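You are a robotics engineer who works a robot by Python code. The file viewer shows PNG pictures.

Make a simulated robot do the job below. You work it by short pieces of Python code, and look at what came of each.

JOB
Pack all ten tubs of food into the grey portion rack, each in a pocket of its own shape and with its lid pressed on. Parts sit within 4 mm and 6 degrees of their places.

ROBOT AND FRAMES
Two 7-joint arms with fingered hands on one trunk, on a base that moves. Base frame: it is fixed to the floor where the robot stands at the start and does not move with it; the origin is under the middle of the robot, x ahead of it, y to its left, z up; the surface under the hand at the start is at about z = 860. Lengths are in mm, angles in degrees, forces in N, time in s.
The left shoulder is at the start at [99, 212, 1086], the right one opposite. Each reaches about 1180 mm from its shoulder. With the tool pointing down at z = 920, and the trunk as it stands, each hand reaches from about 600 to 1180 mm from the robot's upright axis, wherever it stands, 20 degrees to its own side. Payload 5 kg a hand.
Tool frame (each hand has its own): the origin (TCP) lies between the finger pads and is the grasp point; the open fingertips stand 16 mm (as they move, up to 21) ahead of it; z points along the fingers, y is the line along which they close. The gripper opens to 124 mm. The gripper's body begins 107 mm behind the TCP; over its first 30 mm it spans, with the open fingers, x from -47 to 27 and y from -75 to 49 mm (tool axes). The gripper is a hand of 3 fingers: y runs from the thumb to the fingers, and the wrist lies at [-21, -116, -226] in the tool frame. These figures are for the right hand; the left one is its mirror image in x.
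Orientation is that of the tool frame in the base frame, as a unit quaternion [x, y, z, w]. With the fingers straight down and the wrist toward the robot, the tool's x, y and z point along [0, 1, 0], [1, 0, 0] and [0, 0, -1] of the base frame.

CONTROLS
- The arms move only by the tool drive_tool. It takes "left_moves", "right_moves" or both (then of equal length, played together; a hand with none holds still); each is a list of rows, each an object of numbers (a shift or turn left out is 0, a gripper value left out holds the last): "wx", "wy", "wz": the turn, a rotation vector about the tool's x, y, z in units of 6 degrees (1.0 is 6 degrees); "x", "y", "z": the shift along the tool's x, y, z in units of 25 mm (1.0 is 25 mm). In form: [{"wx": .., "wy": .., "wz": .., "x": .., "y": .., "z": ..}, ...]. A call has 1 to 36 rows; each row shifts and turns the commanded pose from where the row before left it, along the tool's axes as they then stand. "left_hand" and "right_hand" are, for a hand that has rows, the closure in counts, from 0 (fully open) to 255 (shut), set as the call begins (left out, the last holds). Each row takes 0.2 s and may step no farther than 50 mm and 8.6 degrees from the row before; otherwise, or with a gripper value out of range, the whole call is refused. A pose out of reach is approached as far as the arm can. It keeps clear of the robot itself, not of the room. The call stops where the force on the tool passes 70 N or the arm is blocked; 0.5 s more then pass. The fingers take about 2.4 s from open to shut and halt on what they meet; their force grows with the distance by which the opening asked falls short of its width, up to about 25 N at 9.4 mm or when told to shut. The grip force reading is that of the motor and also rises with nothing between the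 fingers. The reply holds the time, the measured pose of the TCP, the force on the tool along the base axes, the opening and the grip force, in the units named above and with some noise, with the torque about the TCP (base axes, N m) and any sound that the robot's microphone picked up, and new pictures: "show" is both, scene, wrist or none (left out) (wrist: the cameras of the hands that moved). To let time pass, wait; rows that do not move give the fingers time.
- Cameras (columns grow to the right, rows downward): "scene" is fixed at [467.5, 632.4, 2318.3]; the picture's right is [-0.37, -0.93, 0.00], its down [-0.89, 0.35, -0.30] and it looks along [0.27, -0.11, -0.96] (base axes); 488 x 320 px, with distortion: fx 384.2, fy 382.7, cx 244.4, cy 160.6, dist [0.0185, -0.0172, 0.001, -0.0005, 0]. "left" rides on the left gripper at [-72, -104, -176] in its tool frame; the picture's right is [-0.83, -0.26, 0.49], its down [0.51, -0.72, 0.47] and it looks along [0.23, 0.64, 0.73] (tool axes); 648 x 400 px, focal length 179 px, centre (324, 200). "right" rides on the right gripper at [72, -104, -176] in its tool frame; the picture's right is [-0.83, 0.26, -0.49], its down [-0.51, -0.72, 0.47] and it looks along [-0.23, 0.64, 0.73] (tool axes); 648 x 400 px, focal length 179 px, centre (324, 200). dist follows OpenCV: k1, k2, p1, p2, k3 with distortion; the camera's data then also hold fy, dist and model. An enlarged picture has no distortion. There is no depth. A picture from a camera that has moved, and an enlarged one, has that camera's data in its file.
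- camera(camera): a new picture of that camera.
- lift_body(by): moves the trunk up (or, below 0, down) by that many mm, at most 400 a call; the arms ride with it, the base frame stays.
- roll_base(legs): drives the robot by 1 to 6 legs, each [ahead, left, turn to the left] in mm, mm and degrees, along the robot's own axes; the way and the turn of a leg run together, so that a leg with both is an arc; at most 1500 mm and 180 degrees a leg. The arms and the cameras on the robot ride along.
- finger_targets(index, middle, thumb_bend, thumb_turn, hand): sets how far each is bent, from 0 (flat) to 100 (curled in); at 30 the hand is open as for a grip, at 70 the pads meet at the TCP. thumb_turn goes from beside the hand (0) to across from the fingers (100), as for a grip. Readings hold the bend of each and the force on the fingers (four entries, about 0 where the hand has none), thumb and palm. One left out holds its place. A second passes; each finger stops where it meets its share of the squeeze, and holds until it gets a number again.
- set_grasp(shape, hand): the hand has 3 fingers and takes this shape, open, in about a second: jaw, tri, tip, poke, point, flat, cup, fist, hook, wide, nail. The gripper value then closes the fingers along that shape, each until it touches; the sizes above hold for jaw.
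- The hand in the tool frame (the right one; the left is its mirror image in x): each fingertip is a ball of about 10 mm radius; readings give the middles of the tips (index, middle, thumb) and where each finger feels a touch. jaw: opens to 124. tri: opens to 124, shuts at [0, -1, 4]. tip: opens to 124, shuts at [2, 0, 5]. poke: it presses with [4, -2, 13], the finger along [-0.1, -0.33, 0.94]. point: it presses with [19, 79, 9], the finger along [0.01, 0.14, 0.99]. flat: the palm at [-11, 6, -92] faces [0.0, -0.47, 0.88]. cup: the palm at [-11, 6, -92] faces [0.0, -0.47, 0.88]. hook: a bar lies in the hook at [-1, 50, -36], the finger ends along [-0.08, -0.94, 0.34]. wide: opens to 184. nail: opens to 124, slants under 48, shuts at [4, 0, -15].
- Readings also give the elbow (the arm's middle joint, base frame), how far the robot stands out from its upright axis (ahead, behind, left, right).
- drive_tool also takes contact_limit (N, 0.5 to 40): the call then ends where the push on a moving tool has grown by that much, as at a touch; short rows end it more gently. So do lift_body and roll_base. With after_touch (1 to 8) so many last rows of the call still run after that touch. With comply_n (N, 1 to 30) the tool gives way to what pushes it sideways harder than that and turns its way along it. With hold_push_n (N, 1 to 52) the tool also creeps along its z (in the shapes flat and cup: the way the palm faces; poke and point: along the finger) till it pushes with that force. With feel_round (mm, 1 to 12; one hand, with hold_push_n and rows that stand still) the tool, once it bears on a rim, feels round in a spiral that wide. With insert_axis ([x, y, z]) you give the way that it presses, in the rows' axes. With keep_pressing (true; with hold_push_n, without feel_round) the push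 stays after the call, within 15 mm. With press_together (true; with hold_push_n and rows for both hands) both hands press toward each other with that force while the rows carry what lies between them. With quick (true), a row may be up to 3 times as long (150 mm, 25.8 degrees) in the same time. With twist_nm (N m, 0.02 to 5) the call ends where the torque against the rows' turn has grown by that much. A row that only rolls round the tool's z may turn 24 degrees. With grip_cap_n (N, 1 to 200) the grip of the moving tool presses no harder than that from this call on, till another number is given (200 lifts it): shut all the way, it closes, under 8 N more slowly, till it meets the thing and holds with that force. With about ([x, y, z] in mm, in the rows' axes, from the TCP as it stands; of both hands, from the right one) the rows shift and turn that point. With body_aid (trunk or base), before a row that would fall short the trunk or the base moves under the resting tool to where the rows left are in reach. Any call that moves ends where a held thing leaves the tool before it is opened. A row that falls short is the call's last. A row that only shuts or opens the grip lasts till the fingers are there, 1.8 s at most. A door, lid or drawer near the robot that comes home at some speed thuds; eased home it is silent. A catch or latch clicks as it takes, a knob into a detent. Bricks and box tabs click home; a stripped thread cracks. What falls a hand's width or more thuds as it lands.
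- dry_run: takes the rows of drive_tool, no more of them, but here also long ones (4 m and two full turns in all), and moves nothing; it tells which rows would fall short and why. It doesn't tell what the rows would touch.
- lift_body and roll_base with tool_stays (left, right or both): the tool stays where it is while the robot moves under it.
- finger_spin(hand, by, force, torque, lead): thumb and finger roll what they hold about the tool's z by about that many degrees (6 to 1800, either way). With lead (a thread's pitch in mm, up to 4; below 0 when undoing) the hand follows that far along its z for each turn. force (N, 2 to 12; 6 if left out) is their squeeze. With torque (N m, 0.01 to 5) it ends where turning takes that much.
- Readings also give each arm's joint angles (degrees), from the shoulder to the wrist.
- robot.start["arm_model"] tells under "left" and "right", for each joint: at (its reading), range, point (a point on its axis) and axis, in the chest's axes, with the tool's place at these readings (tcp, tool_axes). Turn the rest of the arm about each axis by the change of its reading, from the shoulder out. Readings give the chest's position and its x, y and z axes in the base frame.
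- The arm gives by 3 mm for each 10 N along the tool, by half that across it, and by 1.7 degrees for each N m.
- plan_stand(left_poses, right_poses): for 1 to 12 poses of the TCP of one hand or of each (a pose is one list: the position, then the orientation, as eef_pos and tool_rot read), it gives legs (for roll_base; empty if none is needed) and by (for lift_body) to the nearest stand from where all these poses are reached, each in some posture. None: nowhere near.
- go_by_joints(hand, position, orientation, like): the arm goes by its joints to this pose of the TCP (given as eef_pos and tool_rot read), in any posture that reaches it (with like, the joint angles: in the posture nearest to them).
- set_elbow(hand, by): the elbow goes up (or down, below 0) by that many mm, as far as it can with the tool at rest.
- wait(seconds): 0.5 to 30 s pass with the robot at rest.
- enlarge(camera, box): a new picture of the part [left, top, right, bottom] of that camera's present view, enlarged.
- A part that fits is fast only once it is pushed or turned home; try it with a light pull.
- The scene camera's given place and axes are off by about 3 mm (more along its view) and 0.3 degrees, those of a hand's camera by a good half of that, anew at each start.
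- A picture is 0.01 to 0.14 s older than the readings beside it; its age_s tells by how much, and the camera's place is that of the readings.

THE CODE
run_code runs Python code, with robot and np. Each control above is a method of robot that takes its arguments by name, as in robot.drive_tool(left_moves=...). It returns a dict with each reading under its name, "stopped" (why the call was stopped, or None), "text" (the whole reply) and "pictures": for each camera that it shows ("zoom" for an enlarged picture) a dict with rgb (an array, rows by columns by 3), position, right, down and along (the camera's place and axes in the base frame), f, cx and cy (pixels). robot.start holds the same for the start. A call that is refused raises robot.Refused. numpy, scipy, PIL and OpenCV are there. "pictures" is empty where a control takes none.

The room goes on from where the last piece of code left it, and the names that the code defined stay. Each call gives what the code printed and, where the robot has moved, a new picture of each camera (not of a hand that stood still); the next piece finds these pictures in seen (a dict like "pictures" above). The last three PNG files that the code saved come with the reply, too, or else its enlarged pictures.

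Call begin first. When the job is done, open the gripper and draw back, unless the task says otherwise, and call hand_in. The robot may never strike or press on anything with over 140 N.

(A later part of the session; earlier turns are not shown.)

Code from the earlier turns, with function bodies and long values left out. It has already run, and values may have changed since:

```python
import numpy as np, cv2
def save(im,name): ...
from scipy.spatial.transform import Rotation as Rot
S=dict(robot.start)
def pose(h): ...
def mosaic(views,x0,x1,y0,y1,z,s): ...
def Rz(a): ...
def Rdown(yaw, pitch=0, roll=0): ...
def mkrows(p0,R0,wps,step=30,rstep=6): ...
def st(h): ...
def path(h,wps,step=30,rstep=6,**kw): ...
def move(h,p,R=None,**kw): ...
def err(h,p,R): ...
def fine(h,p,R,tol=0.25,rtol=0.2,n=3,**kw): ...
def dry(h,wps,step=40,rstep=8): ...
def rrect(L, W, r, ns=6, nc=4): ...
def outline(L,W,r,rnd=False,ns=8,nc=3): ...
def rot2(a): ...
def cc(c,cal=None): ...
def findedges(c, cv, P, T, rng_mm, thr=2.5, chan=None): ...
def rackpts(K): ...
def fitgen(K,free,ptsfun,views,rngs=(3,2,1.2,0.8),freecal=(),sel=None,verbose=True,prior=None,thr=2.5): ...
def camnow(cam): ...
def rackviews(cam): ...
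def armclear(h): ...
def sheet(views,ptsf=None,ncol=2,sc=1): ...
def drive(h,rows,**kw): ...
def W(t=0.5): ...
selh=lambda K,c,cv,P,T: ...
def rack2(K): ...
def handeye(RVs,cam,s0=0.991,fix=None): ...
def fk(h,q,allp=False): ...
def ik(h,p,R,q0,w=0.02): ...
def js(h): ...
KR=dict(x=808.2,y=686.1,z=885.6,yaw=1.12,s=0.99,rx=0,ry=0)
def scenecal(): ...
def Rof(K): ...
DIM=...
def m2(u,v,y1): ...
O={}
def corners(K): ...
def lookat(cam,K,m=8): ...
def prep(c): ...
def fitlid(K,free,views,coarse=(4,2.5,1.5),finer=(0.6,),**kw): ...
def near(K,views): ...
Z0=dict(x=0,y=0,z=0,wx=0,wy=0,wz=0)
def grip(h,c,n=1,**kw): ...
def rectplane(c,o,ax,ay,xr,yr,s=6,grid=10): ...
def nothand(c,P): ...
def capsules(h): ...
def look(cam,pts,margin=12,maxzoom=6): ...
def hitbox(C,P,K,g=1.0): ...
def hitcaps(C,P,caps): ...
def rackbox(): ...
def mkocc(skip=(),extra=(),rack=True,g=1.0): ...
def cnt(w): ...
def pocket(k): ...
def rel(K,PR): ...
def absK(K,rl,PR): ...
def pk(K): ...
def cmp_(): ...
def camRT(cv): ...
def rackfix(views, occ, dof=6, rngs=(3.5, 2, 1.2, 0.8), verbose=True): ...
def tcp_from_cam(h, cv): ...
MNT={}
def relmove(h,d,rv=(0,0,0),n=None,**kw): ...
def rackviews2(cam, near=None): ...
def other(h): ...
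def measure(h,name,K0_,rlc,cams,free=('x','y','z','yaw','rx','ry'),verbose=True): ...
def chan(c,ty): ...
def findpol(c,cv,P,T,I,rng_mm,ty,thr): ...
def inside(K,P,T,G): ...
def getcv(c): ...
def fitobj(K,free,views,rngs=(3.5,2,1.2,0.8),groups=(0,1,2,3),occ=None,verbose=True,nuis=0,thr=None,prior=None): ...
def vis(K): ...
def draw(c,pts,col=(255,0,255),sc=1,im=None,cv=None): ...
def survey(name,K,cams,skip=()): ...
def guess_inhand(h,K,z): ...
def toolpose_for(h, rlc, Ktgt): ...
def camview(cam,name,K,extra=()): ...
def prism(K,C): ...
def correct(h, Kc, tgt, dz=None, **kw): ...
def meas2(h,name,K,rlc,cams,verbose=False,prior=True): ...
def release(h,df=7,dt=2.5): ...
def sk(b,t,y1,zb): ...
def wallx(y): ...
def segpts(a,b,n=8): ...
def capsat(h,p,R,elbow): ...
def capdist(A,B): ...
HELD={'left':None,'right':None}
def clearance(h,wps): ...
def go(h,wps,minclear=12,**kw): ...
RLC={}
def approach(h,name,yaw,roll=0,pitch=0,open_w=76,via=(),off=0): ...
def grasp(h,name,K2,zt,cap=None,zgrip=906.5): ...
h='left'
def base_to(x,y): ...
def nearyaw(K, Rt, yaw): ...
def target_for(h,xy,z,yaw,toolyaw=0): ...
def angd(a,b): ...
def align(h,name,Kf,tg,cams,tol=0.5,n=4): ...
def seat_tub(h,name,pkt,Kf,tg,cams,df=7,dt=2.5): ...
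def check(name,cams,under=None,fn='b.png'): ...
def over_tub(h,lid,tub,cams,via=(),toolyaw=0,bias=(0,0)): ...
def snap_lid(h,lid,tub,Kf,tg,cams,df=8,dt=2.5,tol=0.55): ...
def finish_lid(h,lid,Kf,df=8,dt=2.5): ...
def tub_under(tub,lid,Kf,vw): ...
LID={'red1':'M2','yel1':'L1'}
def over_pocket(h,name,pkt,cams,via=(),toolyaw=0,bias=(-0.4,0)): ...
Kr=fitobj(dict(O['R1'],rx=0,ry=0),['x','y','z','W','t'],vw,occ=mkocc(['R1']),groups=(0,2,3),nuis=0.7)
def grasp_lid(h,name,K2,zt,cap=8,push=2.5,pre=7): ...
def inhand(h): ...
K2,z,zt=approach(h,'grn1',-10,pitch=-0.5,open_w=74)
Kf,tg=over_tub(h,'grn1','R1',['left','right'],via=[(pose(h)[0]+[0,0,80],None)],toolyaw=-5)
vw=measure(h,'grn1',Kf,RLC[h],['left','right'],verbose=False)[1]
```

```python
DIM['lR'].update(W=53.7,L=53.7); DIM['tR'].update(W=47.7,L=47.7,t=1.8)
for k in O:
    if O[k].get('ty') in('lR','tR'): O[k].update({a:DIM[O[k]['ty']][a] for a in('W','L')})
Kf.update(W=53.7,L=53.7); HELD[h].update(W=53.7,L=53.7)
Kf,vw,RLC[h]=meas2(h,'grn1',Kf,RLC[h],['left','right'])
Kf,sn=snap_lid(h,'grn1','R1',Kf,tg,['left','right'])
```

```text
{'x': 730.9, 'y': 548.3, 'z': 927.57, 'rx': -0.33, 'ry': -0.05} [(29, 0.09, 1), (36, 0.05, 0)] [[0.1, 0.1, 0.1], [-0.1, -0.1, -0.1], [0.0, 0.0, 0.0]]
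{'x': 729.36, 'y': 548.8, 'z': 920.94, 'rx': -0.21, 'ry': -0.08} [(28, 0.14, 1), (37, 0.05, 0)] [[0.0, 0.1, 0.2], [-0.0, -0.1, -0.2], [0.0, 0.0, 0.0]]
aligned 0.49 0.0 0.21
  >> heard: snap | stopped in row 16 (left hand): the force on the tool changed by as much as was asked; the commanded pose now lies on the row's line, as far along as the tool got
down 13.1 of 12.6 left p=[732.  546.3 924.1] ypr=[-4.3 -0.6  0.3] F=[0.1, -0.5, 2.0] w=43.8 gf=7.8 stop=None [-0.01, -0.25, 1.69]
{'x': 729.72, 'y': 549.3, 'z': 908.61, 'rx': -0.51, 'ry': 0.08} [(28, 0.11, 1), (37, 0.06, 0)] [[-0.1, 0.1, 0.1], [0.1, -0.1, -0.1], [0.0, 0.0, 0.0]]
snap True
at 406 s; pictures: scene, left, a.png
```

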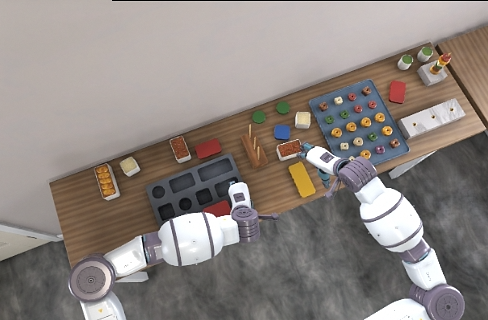

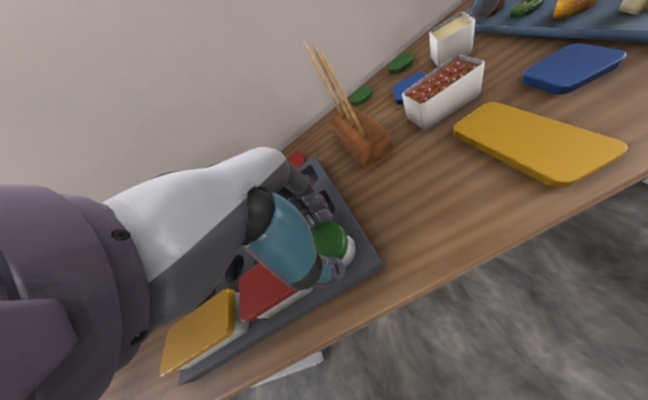

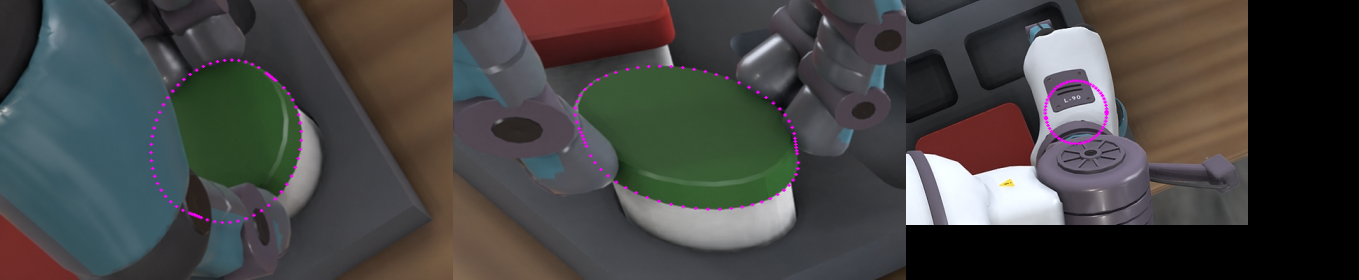

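```python
relmove(h,[-2,0,0]); finish_lid(h,'grn1',Kf,7,6); LID['grn1']='R1'
grip(h,cnt(82))
go(h,[([728,640,960],Rdown(1.1)),([728,641,935],None)])
r=relmove(h,[0,0,-15],step=3,contact_limit=2); assert not r['stopped']
r=relmove(h,[-14.5,0,0],step=1,contact_limit=3); print(st(h),S[h+'_finger forces'])
relmove(h,[7,0,0],step=4); relmove(h,[0,0,30],step=8)
go(h,[([735,650,1000],Rdown(0)),([760,760,1000],None)]); W()
check('grn1',['left','right','scene'],'R1'); check('red1',['left','right','scene'],'M2')
for l,t in LID.items(): O[t].update(x=O[l]['x'],y=O[l]['y'])
K2,z,zt=approach(h,'S1',O['S1']['yaw']-90,open_w=72,via=[([900,880,1010],Rdown(-45))]); js(h)
save(sheet([z],vis(K2),1),'a.png')
```

```text
rel 69.3 [[-8.2, 39.9, 4.5], [15.6, 39.0, 4.1], [3.2, -45.0, 3.9]] [0.0, 0.0, 0.0, 0.1, 0.0, 0.0] [0.1, 0.7, 0.3]
  clear {'skew': 142, 'wall': 283, 'other': 157, 'elbowz': 1227}
left p=[713.9 640.5 920.2] ypr=[ 0.9  0.1 -0.2] F=[1.4, -0.7, 0.3] w=83.1 gf=0.1 stop=None [0.4, 0.4, 0.0, 0.0, 0.0, 0.1]
  clear {'skew': 208, 'wall': 250, 'other': 217, 'elbowz': 1246}
{'x': 728.5, 'y': 549.46, 'z': 908.69, 'rx': -0.34, 'ry': 0.1} [(68, 0.08, 0), (68, 0.05, 0), (66, 0.07, 7)] [[0.1, 0.1, 0.0], [0.0, -0.2, -0.1], [-0.2, 0.1, 0.1]]
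grn1 in Rn off [-0.48  0.95] top 920.74
{'x': 726.23, 'y': 642.69, 'z': 908.29, 'yaw': 1.06, 'rx': -0.15, 'ry': 0.23} [(72, 0.03, 0), (71, 0.05, 1), (56, 0.14, 15)] [[0.2, 0.4, -0.1], [-0.1, -0.3, -0.1], [-0.1, -0.1, 0.2]]
red1 in Mn off [-0.93 -0.73] top 920.34
  clear {'skew': 323, 'wall': 13, 'other': 376, 'elbowz': 1100}
{'x': 1023.23, 'y': 895.27, 'yaw': 10.05} [(61, 0.04, 0)] 
left p=[1021.8  895.4  945.1] ypr=[-80.   -0.    0.2] F=[0.4, 0.3, 0.0] w=71.9 gf=0.0 stop=None elbow [621.3, 1189.2, 1104.1]
left p=[1021.8  895.4  945.1] ypr=[-80.   -0.    0.2] F=[0.4, 0.3, 0.0] w=71.9 gf=0.0 stop=None [127.3, 23.7, -80.4, 52.6, 113.7, -75.5, -53.1] [621.3, 1189.2, 1104.1]
at 428 s; pictures: scene, left, b.png, a.png
```

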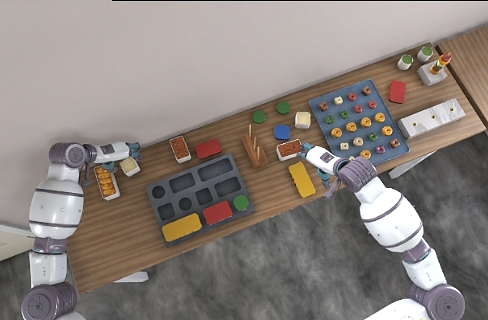

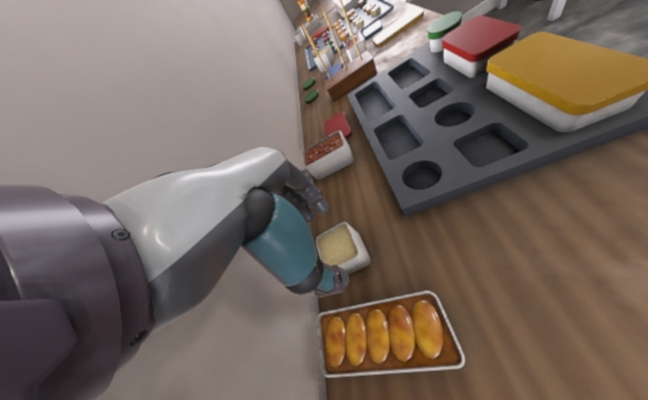

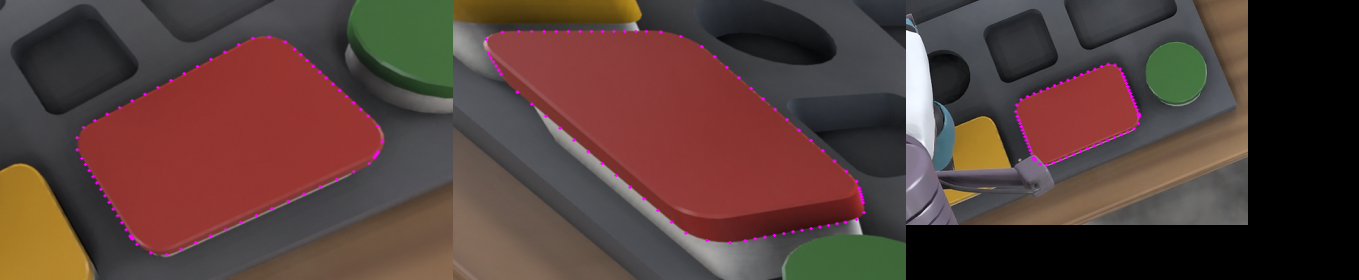

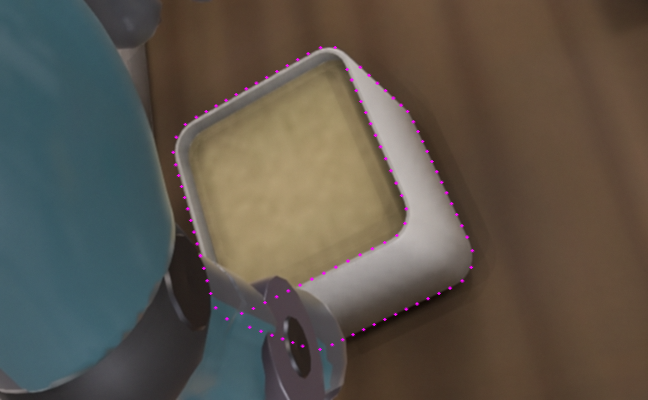

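```python
grasp(h,'S1',K2,zt,cap=10)
Kf,tg=over_pocket(h,'S1','Sl',['left','right'],via=[(pose(h)[0]+[0,0,72],None),([920,870,1000],Rdown(-50))],bias=(0.3,0)); print(inhand(h))
seat_tub(h,'S1','Sl',Kf,tg,['left','right'],df=7,dt=2.2)
go(h,[([810,820,1000],Rdown(0)),([830,950,1000],None)]); W()
check('S1',['left','right','scene'])
```

```text
left p=[1021.5  896.4  905.9] ypr=[-80.   -0.1   0.2] F=[0.0, -0.8, -0.1] w=47.8 gf=9.6 stop=None [[-9.5, 34.1, 4.6], [15.7, 33.8, 5.1], [0.2, -36.5, 3.7]] [6.2, 3.9, 0.1, 0.0, 10.0, 0.1]
{'x': 1022.42, 'y': 897.36, 'yaw': 10.69} [(47, 0.03, 0)] 
lifted [-0.14, 0.4, -1.0] [6.2, 3.7, 0.0, 0.0, 10.0, 0.0] 47.3
  clear {'skew': 348, 'wall': 15, 'other': 397, 'elbowz': 1115}
left p=[807.6 817.4 939.8] ypr=[ 0.2 -0.5  0.2] F=[-0.3, -0.1, -1.7] w=47.3 gf=9.9 stop=None [144.8, 33.1, -101.6, 114.4, 66.0, -77.6, 85.6] [570.9, 1260.1, 1213.4]
{'x': 806.09, 'y': 819.7, 'z': 892.96, 'yaw': 90.98, 'rx': -0.03, 'ry': -1.04} [(47, 0.04, 1), (33, 0.02, 1), (40, 0.06, 0)] [[-0.1, 0.0, 0.1], [0.1, -0.1, -0.1], [-0.0, 0.0, 0.0]]
{'x': 805.9411403245332, 'y': 819.0530396644301, 'z': 892.6, 'yaw': 91.12}
(array([ 1.8, -2.4, 47.3]), array([ 0.9, -0.6]))
{'x': 806.25, 'y': 818.25, 'z': 892.53, 'yaw': 91.49, 'rx': -0.08, 'ry': 0.15} [(46, 0.06, 3), (33, 0.02, 0), (43, 0.07, 0)] [[-0.1, 0.0, 0.1], [0.1, -0.1, -0.1], [-0.1, 0.1, 0.0]]
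{'x': 805.74, 'y': 819.79, 'z': 893.23, 'yaw': 90.88, 'rx': -0.06, 'ry': 0.16} [(45, 0.06, 5), (32, 0.03, 0), (44, 0.06, 0)] [[-0.1, 0.0, 0.0], [0.1, -0.1, -0.0], [-0.0, 0.0, 0.0]]
{'x': 805.79, 'y': 818.6, 'z': 891.9, 'yaw': 91.49, 'rx': 0.4, 'ry': -0.07} [(46, 0.04, 1), (34, 0.03, 1), (43, 0.07, 0)] [[-0.1, 0.0, 0.1], [0.1, -0.1, -0.1], [-0.0, 0.0, 0.0]]
aligned 0.48 0.17 0.4
  >> stopped in row 15 (left hand): the force on the tool changed by as much as was asked; the commanded pose now lies on the row's line, as far along as the tool got
down 24.5 of 23.8 left p=[807.1 817.3 913.8] ypr=[ 0.6 -0.1 -0.7] F=[0.2, 0.9, 2.1] w=47.9 gf=10.2 stop=None [-0.25, -0.07, 1.17]
force [-0.25, -0.07, 1.17]
rel 68.5 [[-8.0, 43.4, 5.1], [14.7, 42.4, 5.1], [-0.2, -39.9, 4.1]] [0.1, 0.0, 0.1, 0.1, 0.1, 0.0] [-0.3, -0.2, 0.9]
  clear {'skew': 351, 'wall': 182, 'other': 401, 'elbowz': 1210}
{'x': 805.67, 'y': 818.89, 'z': 868.44, 'yaw': 91.09, 'rx': 0.16, 'ry': 0.08} [(67, 0.02, 0), (29, 0.11, 0), (67, 0.04, 9)] [[0.1, -0.1, -0.0], [-0.0, 0.0, 0.1], [-0.1, 0.1, -0.1]]
S1 in Sl off [ 0.03 -0.17] top 917.44
at 454 s; pictures: scene, left, a.png, b.png
```

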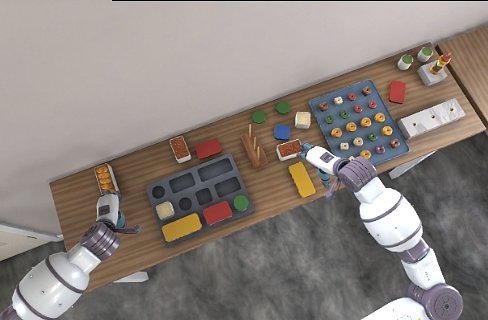

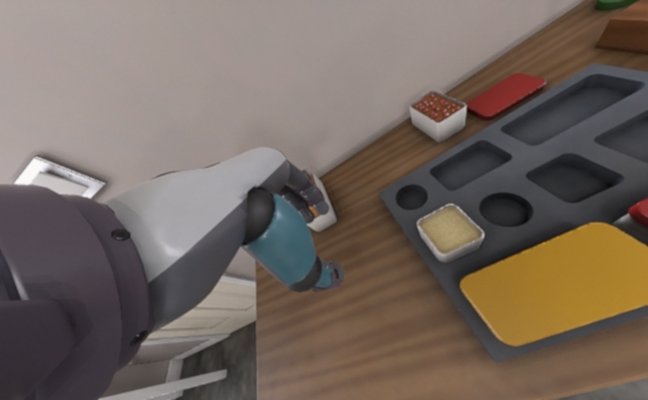

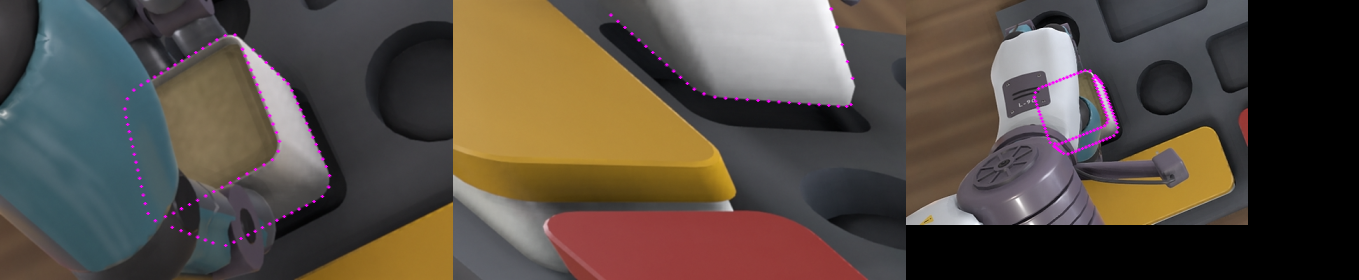

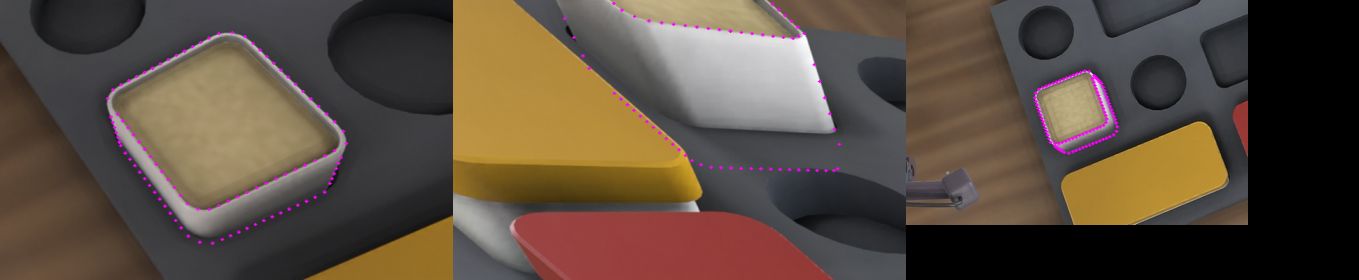

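```python
go('left',[([760,1100,1030],Rdown(-15))])
base_to(70,610)
go('left',[([770,1040,1000],Rdown(-20,-5))]); js('left')
h='right'
K2,z,zt=approach(h,'M3',O['M3']['yaw'],open_w=74); js(h)
grasp(h,'M3',K2,zt,cap=12); print(inhand(h))
```

```text
clear {'skew': 506, 'wall': 194, 'other': 563, 'elbowz': 1166}
base [72.6, 606.0, 0.3] None
  clear {'skew': 459, 'wall': 243, 'other': 746, 'elbowz': 1118}
left p=[ 771.9 1041.6  999.6] ypr=[-20.  -5.  -0.] F=[0.5, 0.2, -0.2] w=69.4 gf=0.0 stop=None [142.3, 83.1, -91.7, 111.7, 90.1, -61.2, 10.4] [261.0, 1287.2, 1113.9]
  clear {'skew': 93, 'wall': 161, 'other': 605, 'elbowz': 1041}
{'x': 859.63, 'y': 294.22, 'yaw': -3.65} [(58, 0.02, 0)] 
right p=[860.  295.3 945.2] ypr=[-3.4  0.2  0.2] F=[-0.1, 0.3, 0.5] w=74.1 gf=0.0 stop=None elbow [429.2, -4.2, 1044.4]
right p=[860.  295.3 945.2] ypr=[-3.4  0.2  0.2] F=[-0.1, 0.3, 0.5] w=74.1 gf=0.0 stop=None [112.0, 60.3, -62.6, 109.2, 60.7, -82.2, 48.3] [429.2, -4.2, 1044.4]
right p=[859.4 294.7 904.6] ypr=[-3.5  0.4  0.1] F=[-0.3, 0.3, 0.5] w=47.4 gf=11.9 stop=None [[8.6, 32.6, 5.7], [-15.9, 32.6, 4.8], [0.8, -36.4, 4.2]] [6.9, 4.1, 0.1, 0.1, 10.9, 0.0]
{'x': 857.69, 'y': 294.79, 'yaw': -3.63} [(51, 0.04, 0)] 
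lifted [0.66, 0.29, -2.01] [7.0, 3.8, 0.0, 0.0, 10.9, 0.1] 47.5
(array([-2.1, -0.5, 45.6]), array([0. , 0.2]))
at 471 s; pictures: scene, right, left, a.png
```

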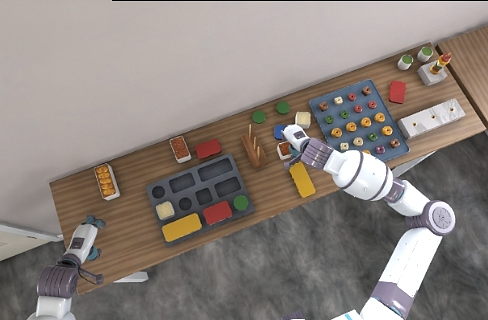

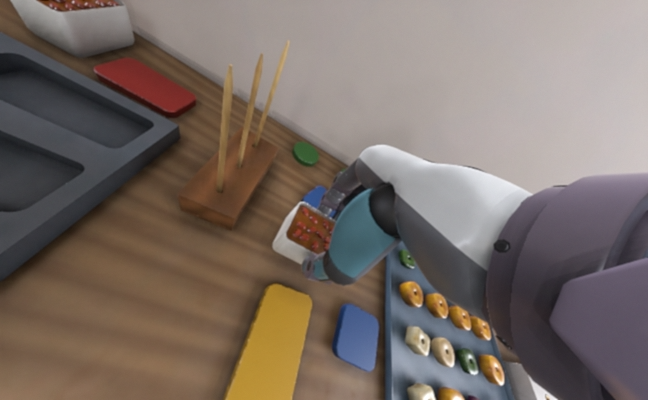

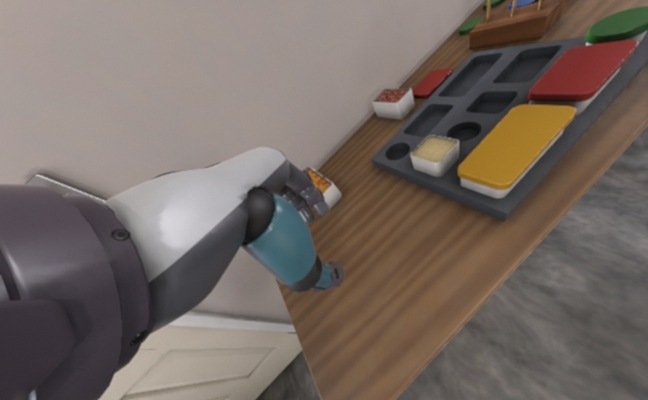

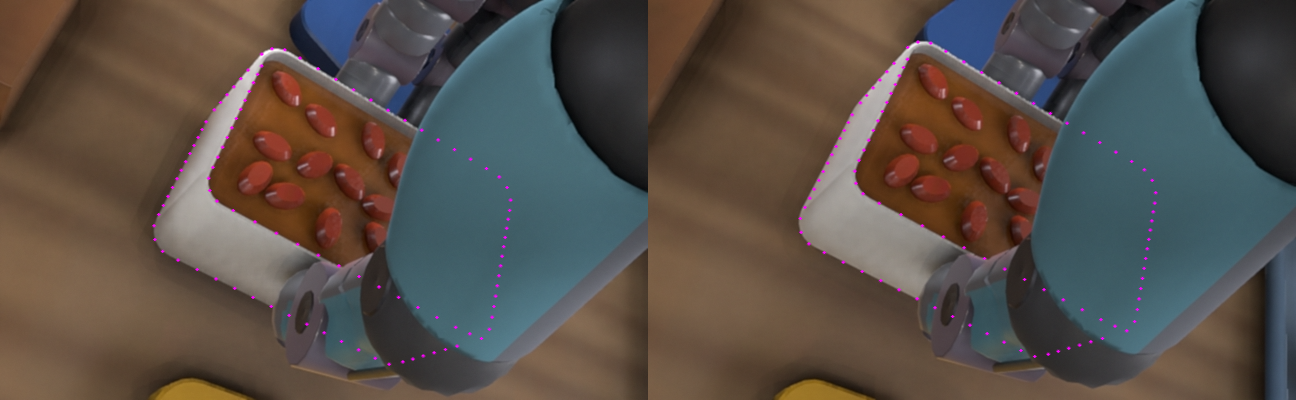

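```python
go('left',[([800,930,1000],Rdown(-25,-5))])
VIA=lambda: [(np.r_[pose(h)[0][:2],1000],None),([745,310,1000],Rdown(0)),([745,560,1000],None)]
Kf,tg=over_pocket(h,'M3','Mm',['right','left'],via=VIA(),bias=(0.3,0)); print(inhand(h))
seat_tub(h,'M3','Mm',Kf,tg,['right','left'],df=7,dt=2.2)
go(h,[([805,570,1000],Rdown(0)),([745,560,1000],None),([745,400,1000],None)]); W()
check('M3',['right','left','scene'])
```

```text
clear {'skew': 454, 'wall': 215, 'other': 494, 'elbowz': 1123}
  clear {'skew': 55, 'wall': 168, 'other': 231, 'elbowz': 1045}
right p=[811.2 575.  938.7] ypr=[ 1.1  0.2 -0.2] F=[0.0, 0.3, -2.6] w=47.6 gf=11.8 stop=None [119.6, 36.0, -72.6, 114.9, 55.1, -94.1, 71.0] [573.0, 142.2, 1051.8]
{'x': 810.16, 'y': 574.52, 'z': 893.67, 'yaw': 0.39, 'rx': 1.28, 'ry': 0.12} [(50, 0.04, 0), (79, 0.1, 14), (28, 0.02, 0)] [[-0.1, 0.1, 0.1], [0.2, -0.3, -0.1], [-0.1, 0.2, -0.0]]
{'x': 810.742194789826, 'y': 572.1458133215547, 'z': 892.6, 'yaw': 1.12}
(array([-0.6, -1.1, 45. ]), array([1.4, 0.1]))
{'x': 810.26, 'y': 572.14, 'z': 892.76, 'yaw': 1.45, 'rx': 0.21, 'ry': -0.04} [(50, 0.02, 0), (79, 0.09, 15), (27, 0.02, 0)] [[-0.1, 0.1, 0.1], [0.1, -0.2, -0.1], [-0.1, 0.2, -0.0]]
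aligned 0.48 0.26 0.21
  >> stopped in row 15 (right hand): the force on the tool changed by as much as was asked; the commanded pose now lies on the row's line, as far along as the tool got
down 24.6 of 24.7 right p=[811.8 573.3 913. ] ypr=[ 2.1  0.1 -1.1] F=[-0.3, 1.6, -0.5] w=46.9 gf=12.2 stop=None [0.26, 0.47, -0.83]
force [0.41, 1.18, 0.43]
rel 67.9 [[7.4, 44.4, 4.9], [-15.3, 43.4, 5.1], [-0.4, -39.6, 4.6]] [0.0, 0.1, 0.1, 0.0, 0.2, 0.0] [-0.2, 0.4, 0.9]
  clear {'skew': 49, 'wall': 209, 'other': 232, 'elbowz': 1070}
{'x': 810.33, 'y': 571.16, 'z': 867.98, 'yaw': 2.2, 'rx': 0.08, 'ry': 0.18} [(66, 0.06, 0), (67, 0.04, 1), (56, 0.05, 0)] [[-0.2, -0.2, 0.3], [0.1, 0.3, -0.3], [0.1, -0.1, 0.0]]
M3 in Mm off [-0.11 -0.99] top 916.98
at 492 s; pictures: scene, right, left, a.png, b.png
```

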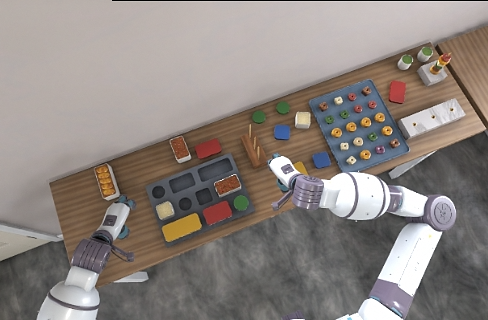

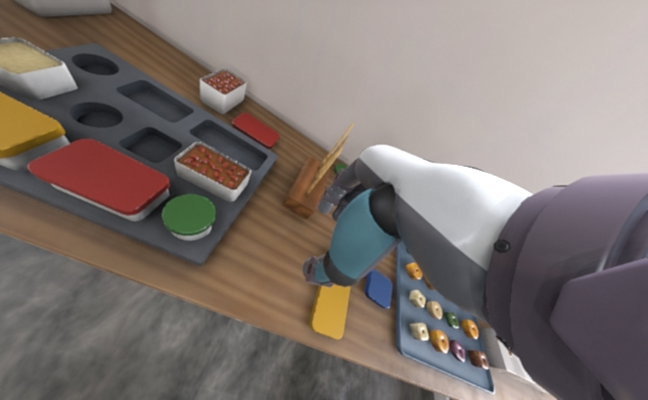

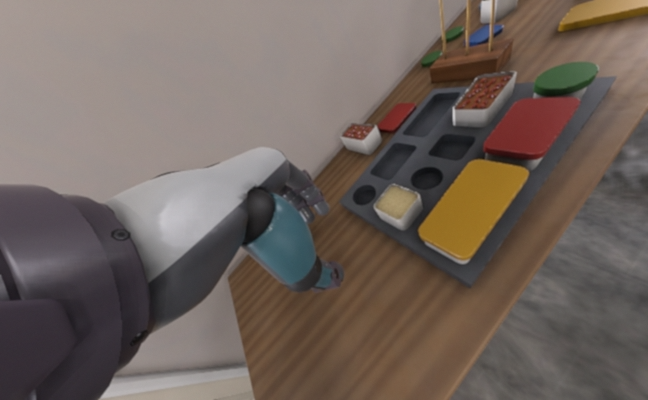

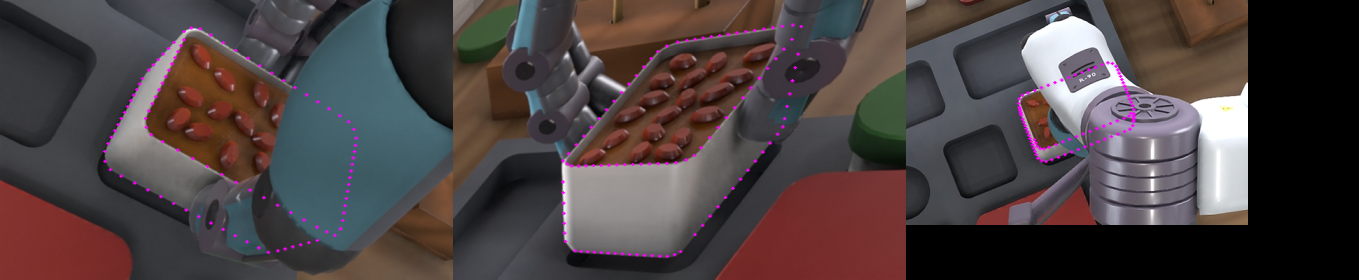

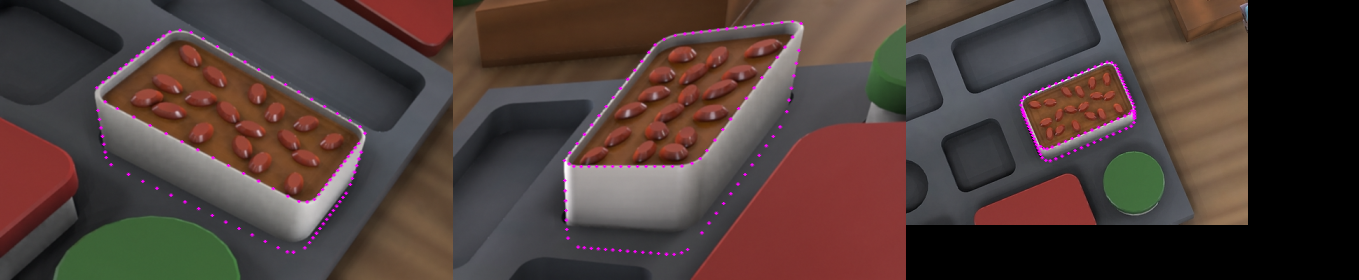

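```python
K2,z,zt=approach(h,'S2',O['S2']['yaw'],open_w=74,via=[([760,260,1000],Rdown(-5))]); js(h)
grasp(h,'S2',K2,zt,cap=10); print(inhand(h))
VIA=lambda: [(np.r_[pose(h)[0][:2],1000],None),([760,250,1000],Rdown(0)),([745,330,1000],None),([745,560,1000],None)]
Kf,tg=over_pocket(h,'S2','Sr',['right','left'],via=VIA(),bias=(0.3,0)); print(inhand(h))
seat_tub(h,'S2','Sr',Kf,tg,['right','left'],df=7,dt=2.2)
go(h,[([805,665,1000],Rdown(0)),([745,560,1000],None),([745,480,1000],None)]); W()
check('S2',['right','left','scene'])
```

```text
clear {'skew': 65, 'wall': 67, 'other': 433, 'elbowz': 1056}
{'x': 957.39, 'y': 193.43, 'yaw': -23.26} [(61, 0.05, 0)] 
right p=[957.4 194.9 943.8] ypr=[-23.3   0.2   0.3] F=[0.0, 0.0, -0.6] w=72.2 gf=0.1 stop=None elbow [464.9, 19.8, 1054.0]
right p=[957.4 194.9 943.8] ypr=[-23.3   0.2   0.3] F=[0.0, 0.0, -0.6] w=72.2 gf=0.1 stop=None [115.8, 55.3, -66.0, 90.0, 54.2, -83.7, 53.6] [464.9, 19.8, 1054.0]
right p=[959.  194.7 908.4] ypr=[-23.4   0.2   0.3] F=[-0.1, 0.1, 0.1] w=47.1 gf=10.1 stop=None [[8.0, 33.0, 4.9], [-15.5, 33.4, 5.5], [-0.4, -36.9, 4.1]] [5.6, 4.2, 0.0, 0.0, 9.8, 0.0]
{'x': 957.41, 'y': 191.79, 'yaw': -23.96} [(47, 0.04, 0)] 
lifted [-0.18, -0.16, -1.09] [5.7, 4.1, 0.0, 0.0, 9.7, 0.0] 47.1
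(array([-1.8, -0.2, 49.5]), array([-0.1,  0.2]))
  clear {'skew': 54, 'wall': 74, 'other': 137, 'elbowz': 1062}
right p=[808.4 671.  941.8] ypr=[1.8 0.2 0.2] F=[0.9, 0.2, -1.1] w=47.2 gf=10.4 stop=None [120.8, 25.0, -74.2, 109.8, 53.5, -96.8, 75.5] [617.4, 222.7, 1060.3]
{'x': 807.68, 'y': 669.32, 'z': 894.41, 'yaw': 1.29, 'rx': -0.66, 'ry': -0.21} [(46, 0.06, 0), (71, 0.06, 0)] [[-0.1, 0.0, 0.2], [0.1, -0.0, -0.2], [0.0, 0.0, 0.0]]
{'x': 808.8594519777092, 'y': 668.9189013521174, 'z': 892.6, 'yaw': 1.12}
(array([-1.9, -0.8, 48.2]), array([-0.8,  0.5]))
{'x': 808.38, 'y': 668.96, 'z': 893.13, 'yaw': 1.25, 'rx': -0.02, 'ry': 0.05} [(47, 0.05, 0), (71, 0.05, 0)] [[-0.1, 0.1, 0.1], [0.1, -0.1, -0.1], [0.0, 0.0, 0.0]]
aligned 0.48 0.06 0.05
  >> stopped in row 16 (right hand): the force on the tool changed by as much as was asked; the commanded pose now lies on the row's line, as far along as the tool got
down 25.4 of 25.0 right p=[809.8 670.  915.4] ypr=[1.8 0.6 0.9] F=[-0.1, -0.3, 1.2] w=47.8 gf=10.2 stop=None [-0.08, -0.03, 1.18]
force [-0.08, -0.03, 1.18]
rel 68.1 [[9.6, 43.0, 5.4], [-15.3, 43.1, 5.1], [-0.1, -39.9, 4.5]] [0.0, 0.1, 0.1, 0.0, 0.0, 0.1] [0.1, 0.0, 0.1]
  clear {'skew': 59, 'wall': 208, 'other': 139, 'elbowz': 1073}
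{'x': 808.67, 'y': 669.84, 'z': 868.01, 'yaw': 1.75, 'rx': 0.08, 'ry': 0.18} [(67, 0.04, 0), (65, 0.04, 0), (55, 0.05, 0)] [[-0.0, -0.1, 0.1], [0.0, 0.1, -0.1], [0.0, 0.0, -0.1]]
S2 in Sr off [0.11 0.92] top 917.01
at 523 s; pictures: scene, right, a.png, b.png
```

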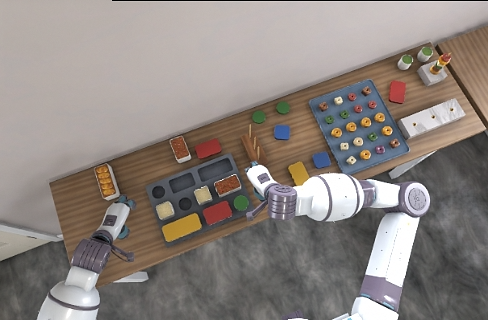

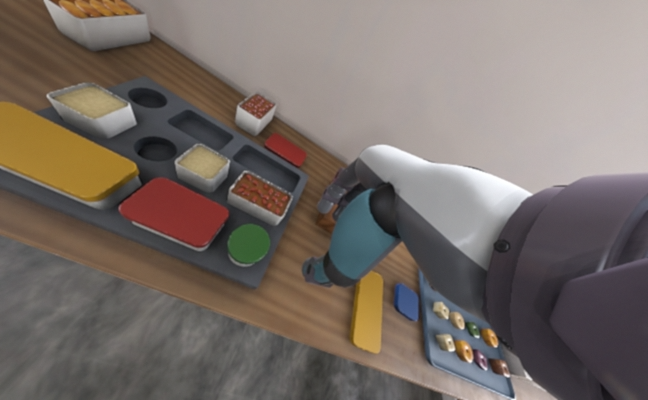

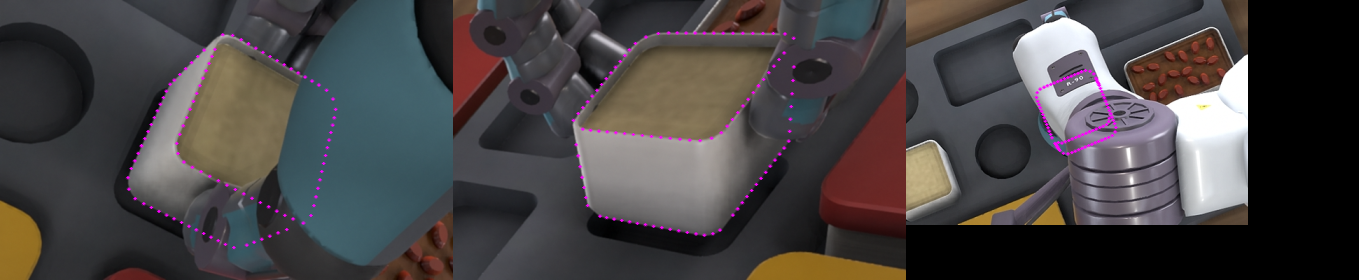

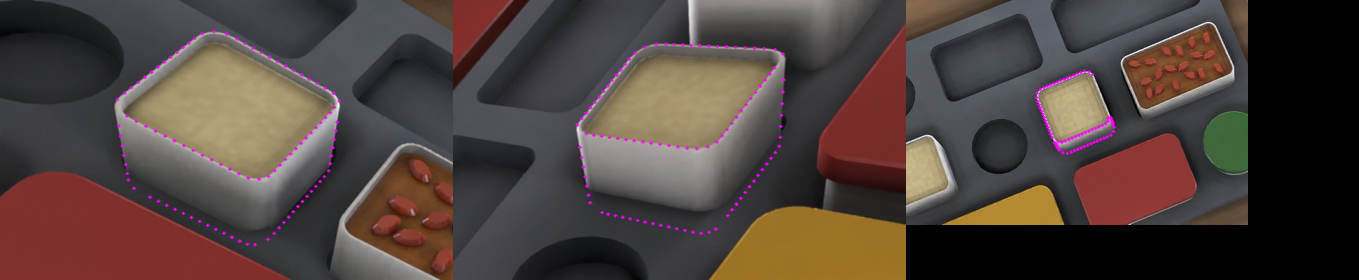

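```python
K2,z,zt=approach(h,'blu2',O['blu2']['yaw'],pitch=0.2,open_w=78,via=[([745,330,1000],None)])
grasp_lid(h,'blu2',K2,zt); print(inhand(h))
VIA=lambda: [(np.r_[pose(h)[0][:2],985],None),([745,330,985],Rdown(0)),([745,560,985],None)]
Kf,tg=over_tub(h,'blu2','S2',['right','left'],via=VIA()); print(inhand(h),S[h+'_grip_width'],S[h+'_fingertips'])
```

```text
clear {'skew': 46, 'wall': 239, 'other': 357, 'elbowz': 1062}
{'x': 781.14, 'y': 187.56, 'yaw': -7.48} [(37, 0.03, 0)] 
right p=[780.4 190.1 907. ] ypr=[-7.2  0.2  0.2] F=[-0.8, 0.5, -0.1] w=75.2 gf=0.1 stop=None elbow [304.6, -65.3, 1060.2]
pre [[9.7, 43.1, 5.6], [-15.5, 44.7, 4.7], [-0.4, -44.7, 2.9]] [0.0, 0.0, 0.0, 0.0, 0.0, 0.1] [780.1 190.7 878.1]
  >> stopped in row 5 (right hand): the force on the tool changed by as much as was asked; the commanded pose now lies on the row's line, as far along as the tool got
touch right p=[780.4 189.7 876.3] ypr=[-7.1  0.2 -0. ] F=[-0.6, -0.1, -1.0] w=66.7 gf=0.0 stop=stopped in row 5 (right hand): the force on the tool changed by as much as was asked; the commanded pose now lies on the row's line, as far along as the tool got [0.0, 0.5, 0.1, 0.1, 0.0, 0.0]
push right p=[780.4 189.7 876.5] ypr=[-7.3 -0.1  0.1] F=[-0.7, 0.1, 2.2] w=66.9 gf=0.2 stop=None [1.3, 1.1, 0.1, 0.0, 0.0, 0.0]
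right p=[780.6 189.9 876.3] ypr=[-7.3  0.1  0.1] F=[0.3, -0.1, 3.0] w=55.7 gf=7.7 stop=None [[8.7, 37.6, 5.0], [-15.0, 37.3, 5.0], [-0.1, -38.7, 4.0]] [6.2, 3.4, 0.0, 0.1, 8.0, 0.1]
{'x': 779.61, 'y': 187.78, 'yaw': -7.45} [(25, 0.02, 0)] 
lifted [-0.18, -0.3, 0.17] [4.8, 3.0, 0.0, 0.0, 7.7, 0.0] 55.1 [[8.7, 37.6, 5.0], [-15.0, 37.3, 5.0], [-0.1, -38.7, 4.0]]
(array([-2.1, -0. , 16.2]), array([-0. ,  0.1]))
  clear {'skew': 52, 'wall': 211, 'other': 136, 'elbowz': 1052}
right p=[809.6 672.1 945.7] ypr=[ 1.6 -0.1  0.2] F=[0.0, -0.7, 0.7] w=55.1 gf=7.8 stop=None [119.6, 24.5, -72.9, 109.7, 52.3, -97.9, 74.9] [616.8, 226.8, 1051.6]
{'x': 809.86, 'y': 669.42, 'z': 928.23, 'yaw': 2.08, 'rx': -0.19, 'ry': -1.2} [(26, 0.07, 0), (43, 0.05, 0)] [[-0.1, -0.2, -0.0], [0.1, 0.2, 0.0], [0.0, 0.0, 0.0]]
{'x': 808.6655821063121, 'y': 669.836692266685, 'z': 928.1, 'yaw': 1.7457339537934986}
(array([-2.8,  0.3, 17.5]), array([-0.3,  1.2])) 55.1 [[8.7, 37.6, 5.0], [-14.9, 37.0, 3.9], [-0.1, -38.7, 4.0]]
at 546 s; pictures: scene, right, a.png, b.png
```

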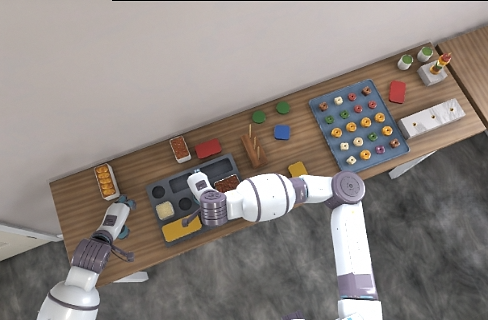

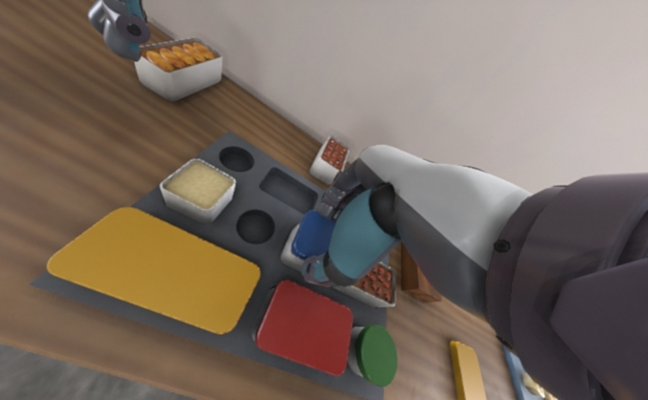

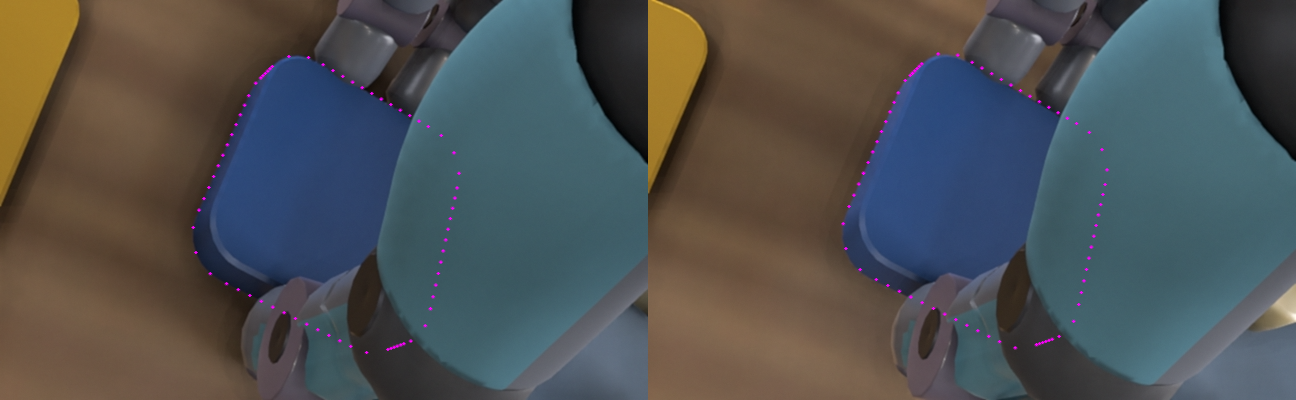

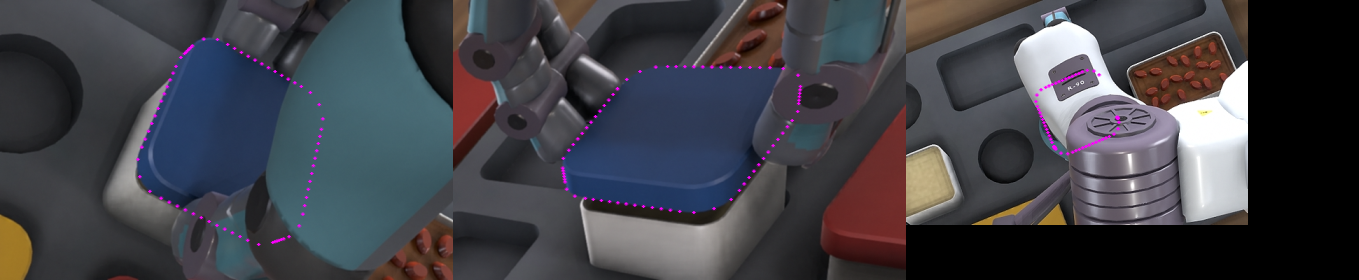

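```python
Kf,sn=snap_lid(h,'blu2','S2',Kf,tg,['right','left']); print(inhand(h))
```

```text
{'x': 808.29, 'y': 670.61, 'z': 920.87, 'yaw': 1.83, 'rx': -0.05, 'ry': 1.19} [(26, 0.05, 0), (42, 0.03, 0)] [[-0.0, -0.2, 0.0], [0.0, 0.2, -0.0], [0.0, 0.0, 0.0]]
{'x': 808.95, 'y': 669.46, 'z': 920.82, 'yaw': 1.76, 'rx': 0.0, 'ry': 0.03} [(25, 0.03, 0), (43, 0.03, 0)] [[-0.1, -0.2, -0.0], [0.1, 0.2, 0.0], [0.0, 0.0, 0.0]]
aligned 0.47 0.01 0.03
  >> heard: snap | stopped in row 17 (right hand): the force on the tool changed by as much as was asked; the commanded pose now lies on the row's line, as far along as the tool got
down 13.8 of 12.5 right p=[809.  672.  925.1] ypr=[1.1 0.2 0.2] F=[1.0, 1.1, 1.8] w=53.4 gf=7.9 stop=None [0.0, 0.11, 1.34]
{'x': 808.66, 'y': 669.51, 'z': 908.58, 'yaw': 1.33, 'rx': 0.39, 'ry': 0.37} [(26, 0.05, 0), (43, 0.04, 0)] [[-0.0, -0.1, 0.0], [0.0, 0.1, -0.0], [0.0, 0.0, 0.0]]
snap True
(array([-3. ,  0.1, 17.2]), array([ 0.2, -0.2]))
at 552 s; pictures: scene, right, a.png
```

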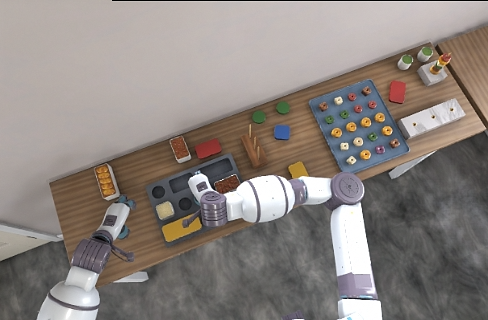

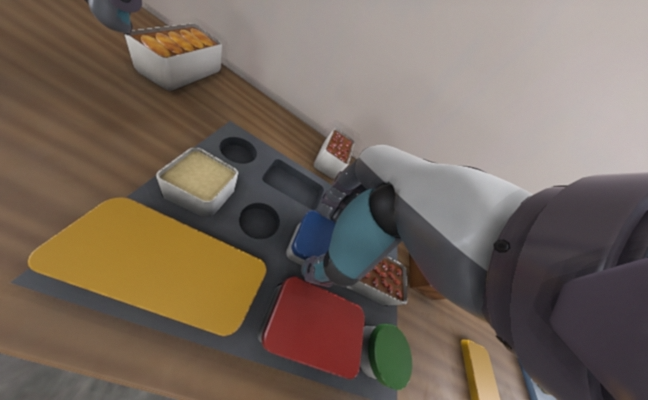

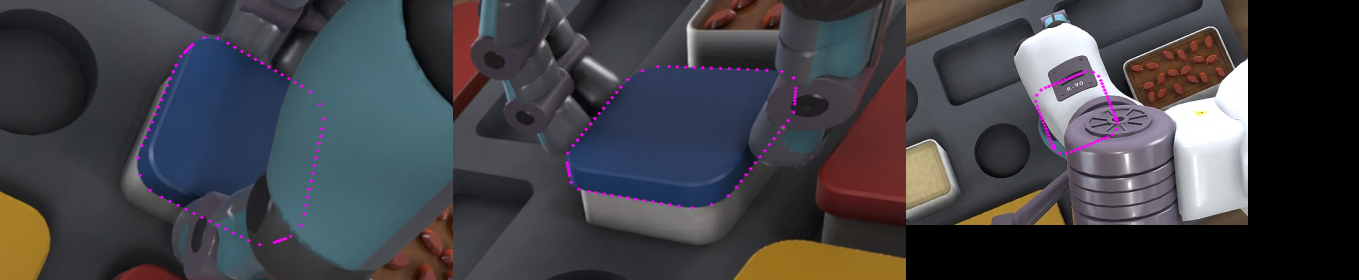

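```python
finish_lid(h,'blu2',Kf,7,2.2); LID['blu2']='S2'
go(h,[([805,665,1000],Rdown(0)),([745,560,1000],None),([745,480,1000],None)]); W()
check('blu2',['right','left','scene'],'S2')
go('left',[([800,1080,1000],Rdown(-25,-5))])
K2,z,zt=approach(h,'blu1',O['blu1']['yaw']+90,pitch=0.2,open_w=78,via=[([745,300,1000],None),([800,240,1000],Rdown(55))]); js(h)
grasp_lid(h,'blu1',K2,zt); print(inhand(h))
```

```text
rel 75.4 [[8.4, 48.8, 5.4], [-14.9, 47.7, 4.6], [-0.5, -41.8, 5.3]] [0.0, 0.0, 0.0, 0.0, 0.6, 0.1] [0.5, -0.7, -0.1]
  clear {'skew': 55, 'wall': 205, 'other': 138, 'elbowz': 1065}
{'x': 809.07, 'y': 669.62, 'z': 908.11, 'yaw': 1.65, 'rx': 0.13, 'ry': 0.11} [(71, 0.06, 0), (72, 0.06, 0), (72, 0.09, 0)] [[-0.1, -0.6, -0.0], [0.1, 0.7, -0.2], [0.0, -0.1, 0.3]]
blu2 in Sr off [0.51 0.7 ] top 920.16
  clear {'skew': 492, 'wall': 213, 'other': 362, 'elbowz': 1120}
  clear {'skew': 45, 'wall': 94, 'other': 507, 'elbowz': 1032}
{'x': 947.64, 'y': 285.01, 'yaw': -26.07} [(37, 0.08, 1)] 
right p=[944.5 287.1 907. ] ypr=[63.9  0.1  0.2] F=[0.4, -0.4, -0.4] w=77.1 gf=0.0 stop=None elbow [499.9, 54.6, 1025.9]
right p=[944.5 287.1 907. ] ypr=[63.9  0.1  0.2] F=[0.4, -0.4, -0.4] w=77.1 gf=0.0 stop=None [113.2, 49.2, -61.9, 74.0, 101.4, -77.5, -42.4] [499.9, 54.6, 1025.9]
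pre [[8.9, 43.5, 5.4], [-15.9, 44.1, 4.9], [-0.2, -44.7, 2.7]] [0.0, 0.0, 0.0, 0.1, 0.1, 0.1] [945.3 286.9 878.3]
  >> stopped in row 6 (right hand): the force on the tool changed by as much as was asked; the commanded pose now lies on the row's line, as far along as the tool got
touch right p=[943.6 287.2 875.9] ypr=[63.9  0.2  0.2] F=[0.1, -0.3, 0.4] w=67.0 gf=0.1 stop=stopped in row 6 (right hand): the force on the tool changed by as much as was asked; the commanded pose now lies on the row's line, as far along as the tool got [0.0, 0.4, 0.0, 0.1, 0.1, 0.0]
push right p=[943.9 287.3 877.3] ypr=[63.9 -0.  -0.1] F=[1.8, 0.3, 3.0] w=66.1 gf=0.1 stop=None [0.1, 3.2, 0.0, 0.0, 0.0, 0.0]
right p=[943.4 287.7 877. ] ypr=[64.   0.3  0.2] F=[0.5, -0.3, 2.5] w=55.9 gf=8.3 stop=None [[8.3, 37.1, 5.0], [-16.3, 38.0, 5.1], [0.2, -39.2, 3.5]] [6.2, 3.5, 0.0, 0.0, 7.4, 0.1]
{'x': 947.23, 'y': 283.98, 'yaw': -25.97} [(25, 0.04, 1)] 
lifted [0.07, -0.6, -0.39] [4.6, 2.5, 0.0, 0.0, 7.3, 0.0] 56.0 [[8.3, 37.1, 5.0], [-15.2, 36.8, 5.3], [-0.1, -38.4, 3.6]]
(array([-2.2,  0.1, 16.6]), array([0. , 0.3]))
at 578 s; pictures: scene, right, left, b.png, a.png
```

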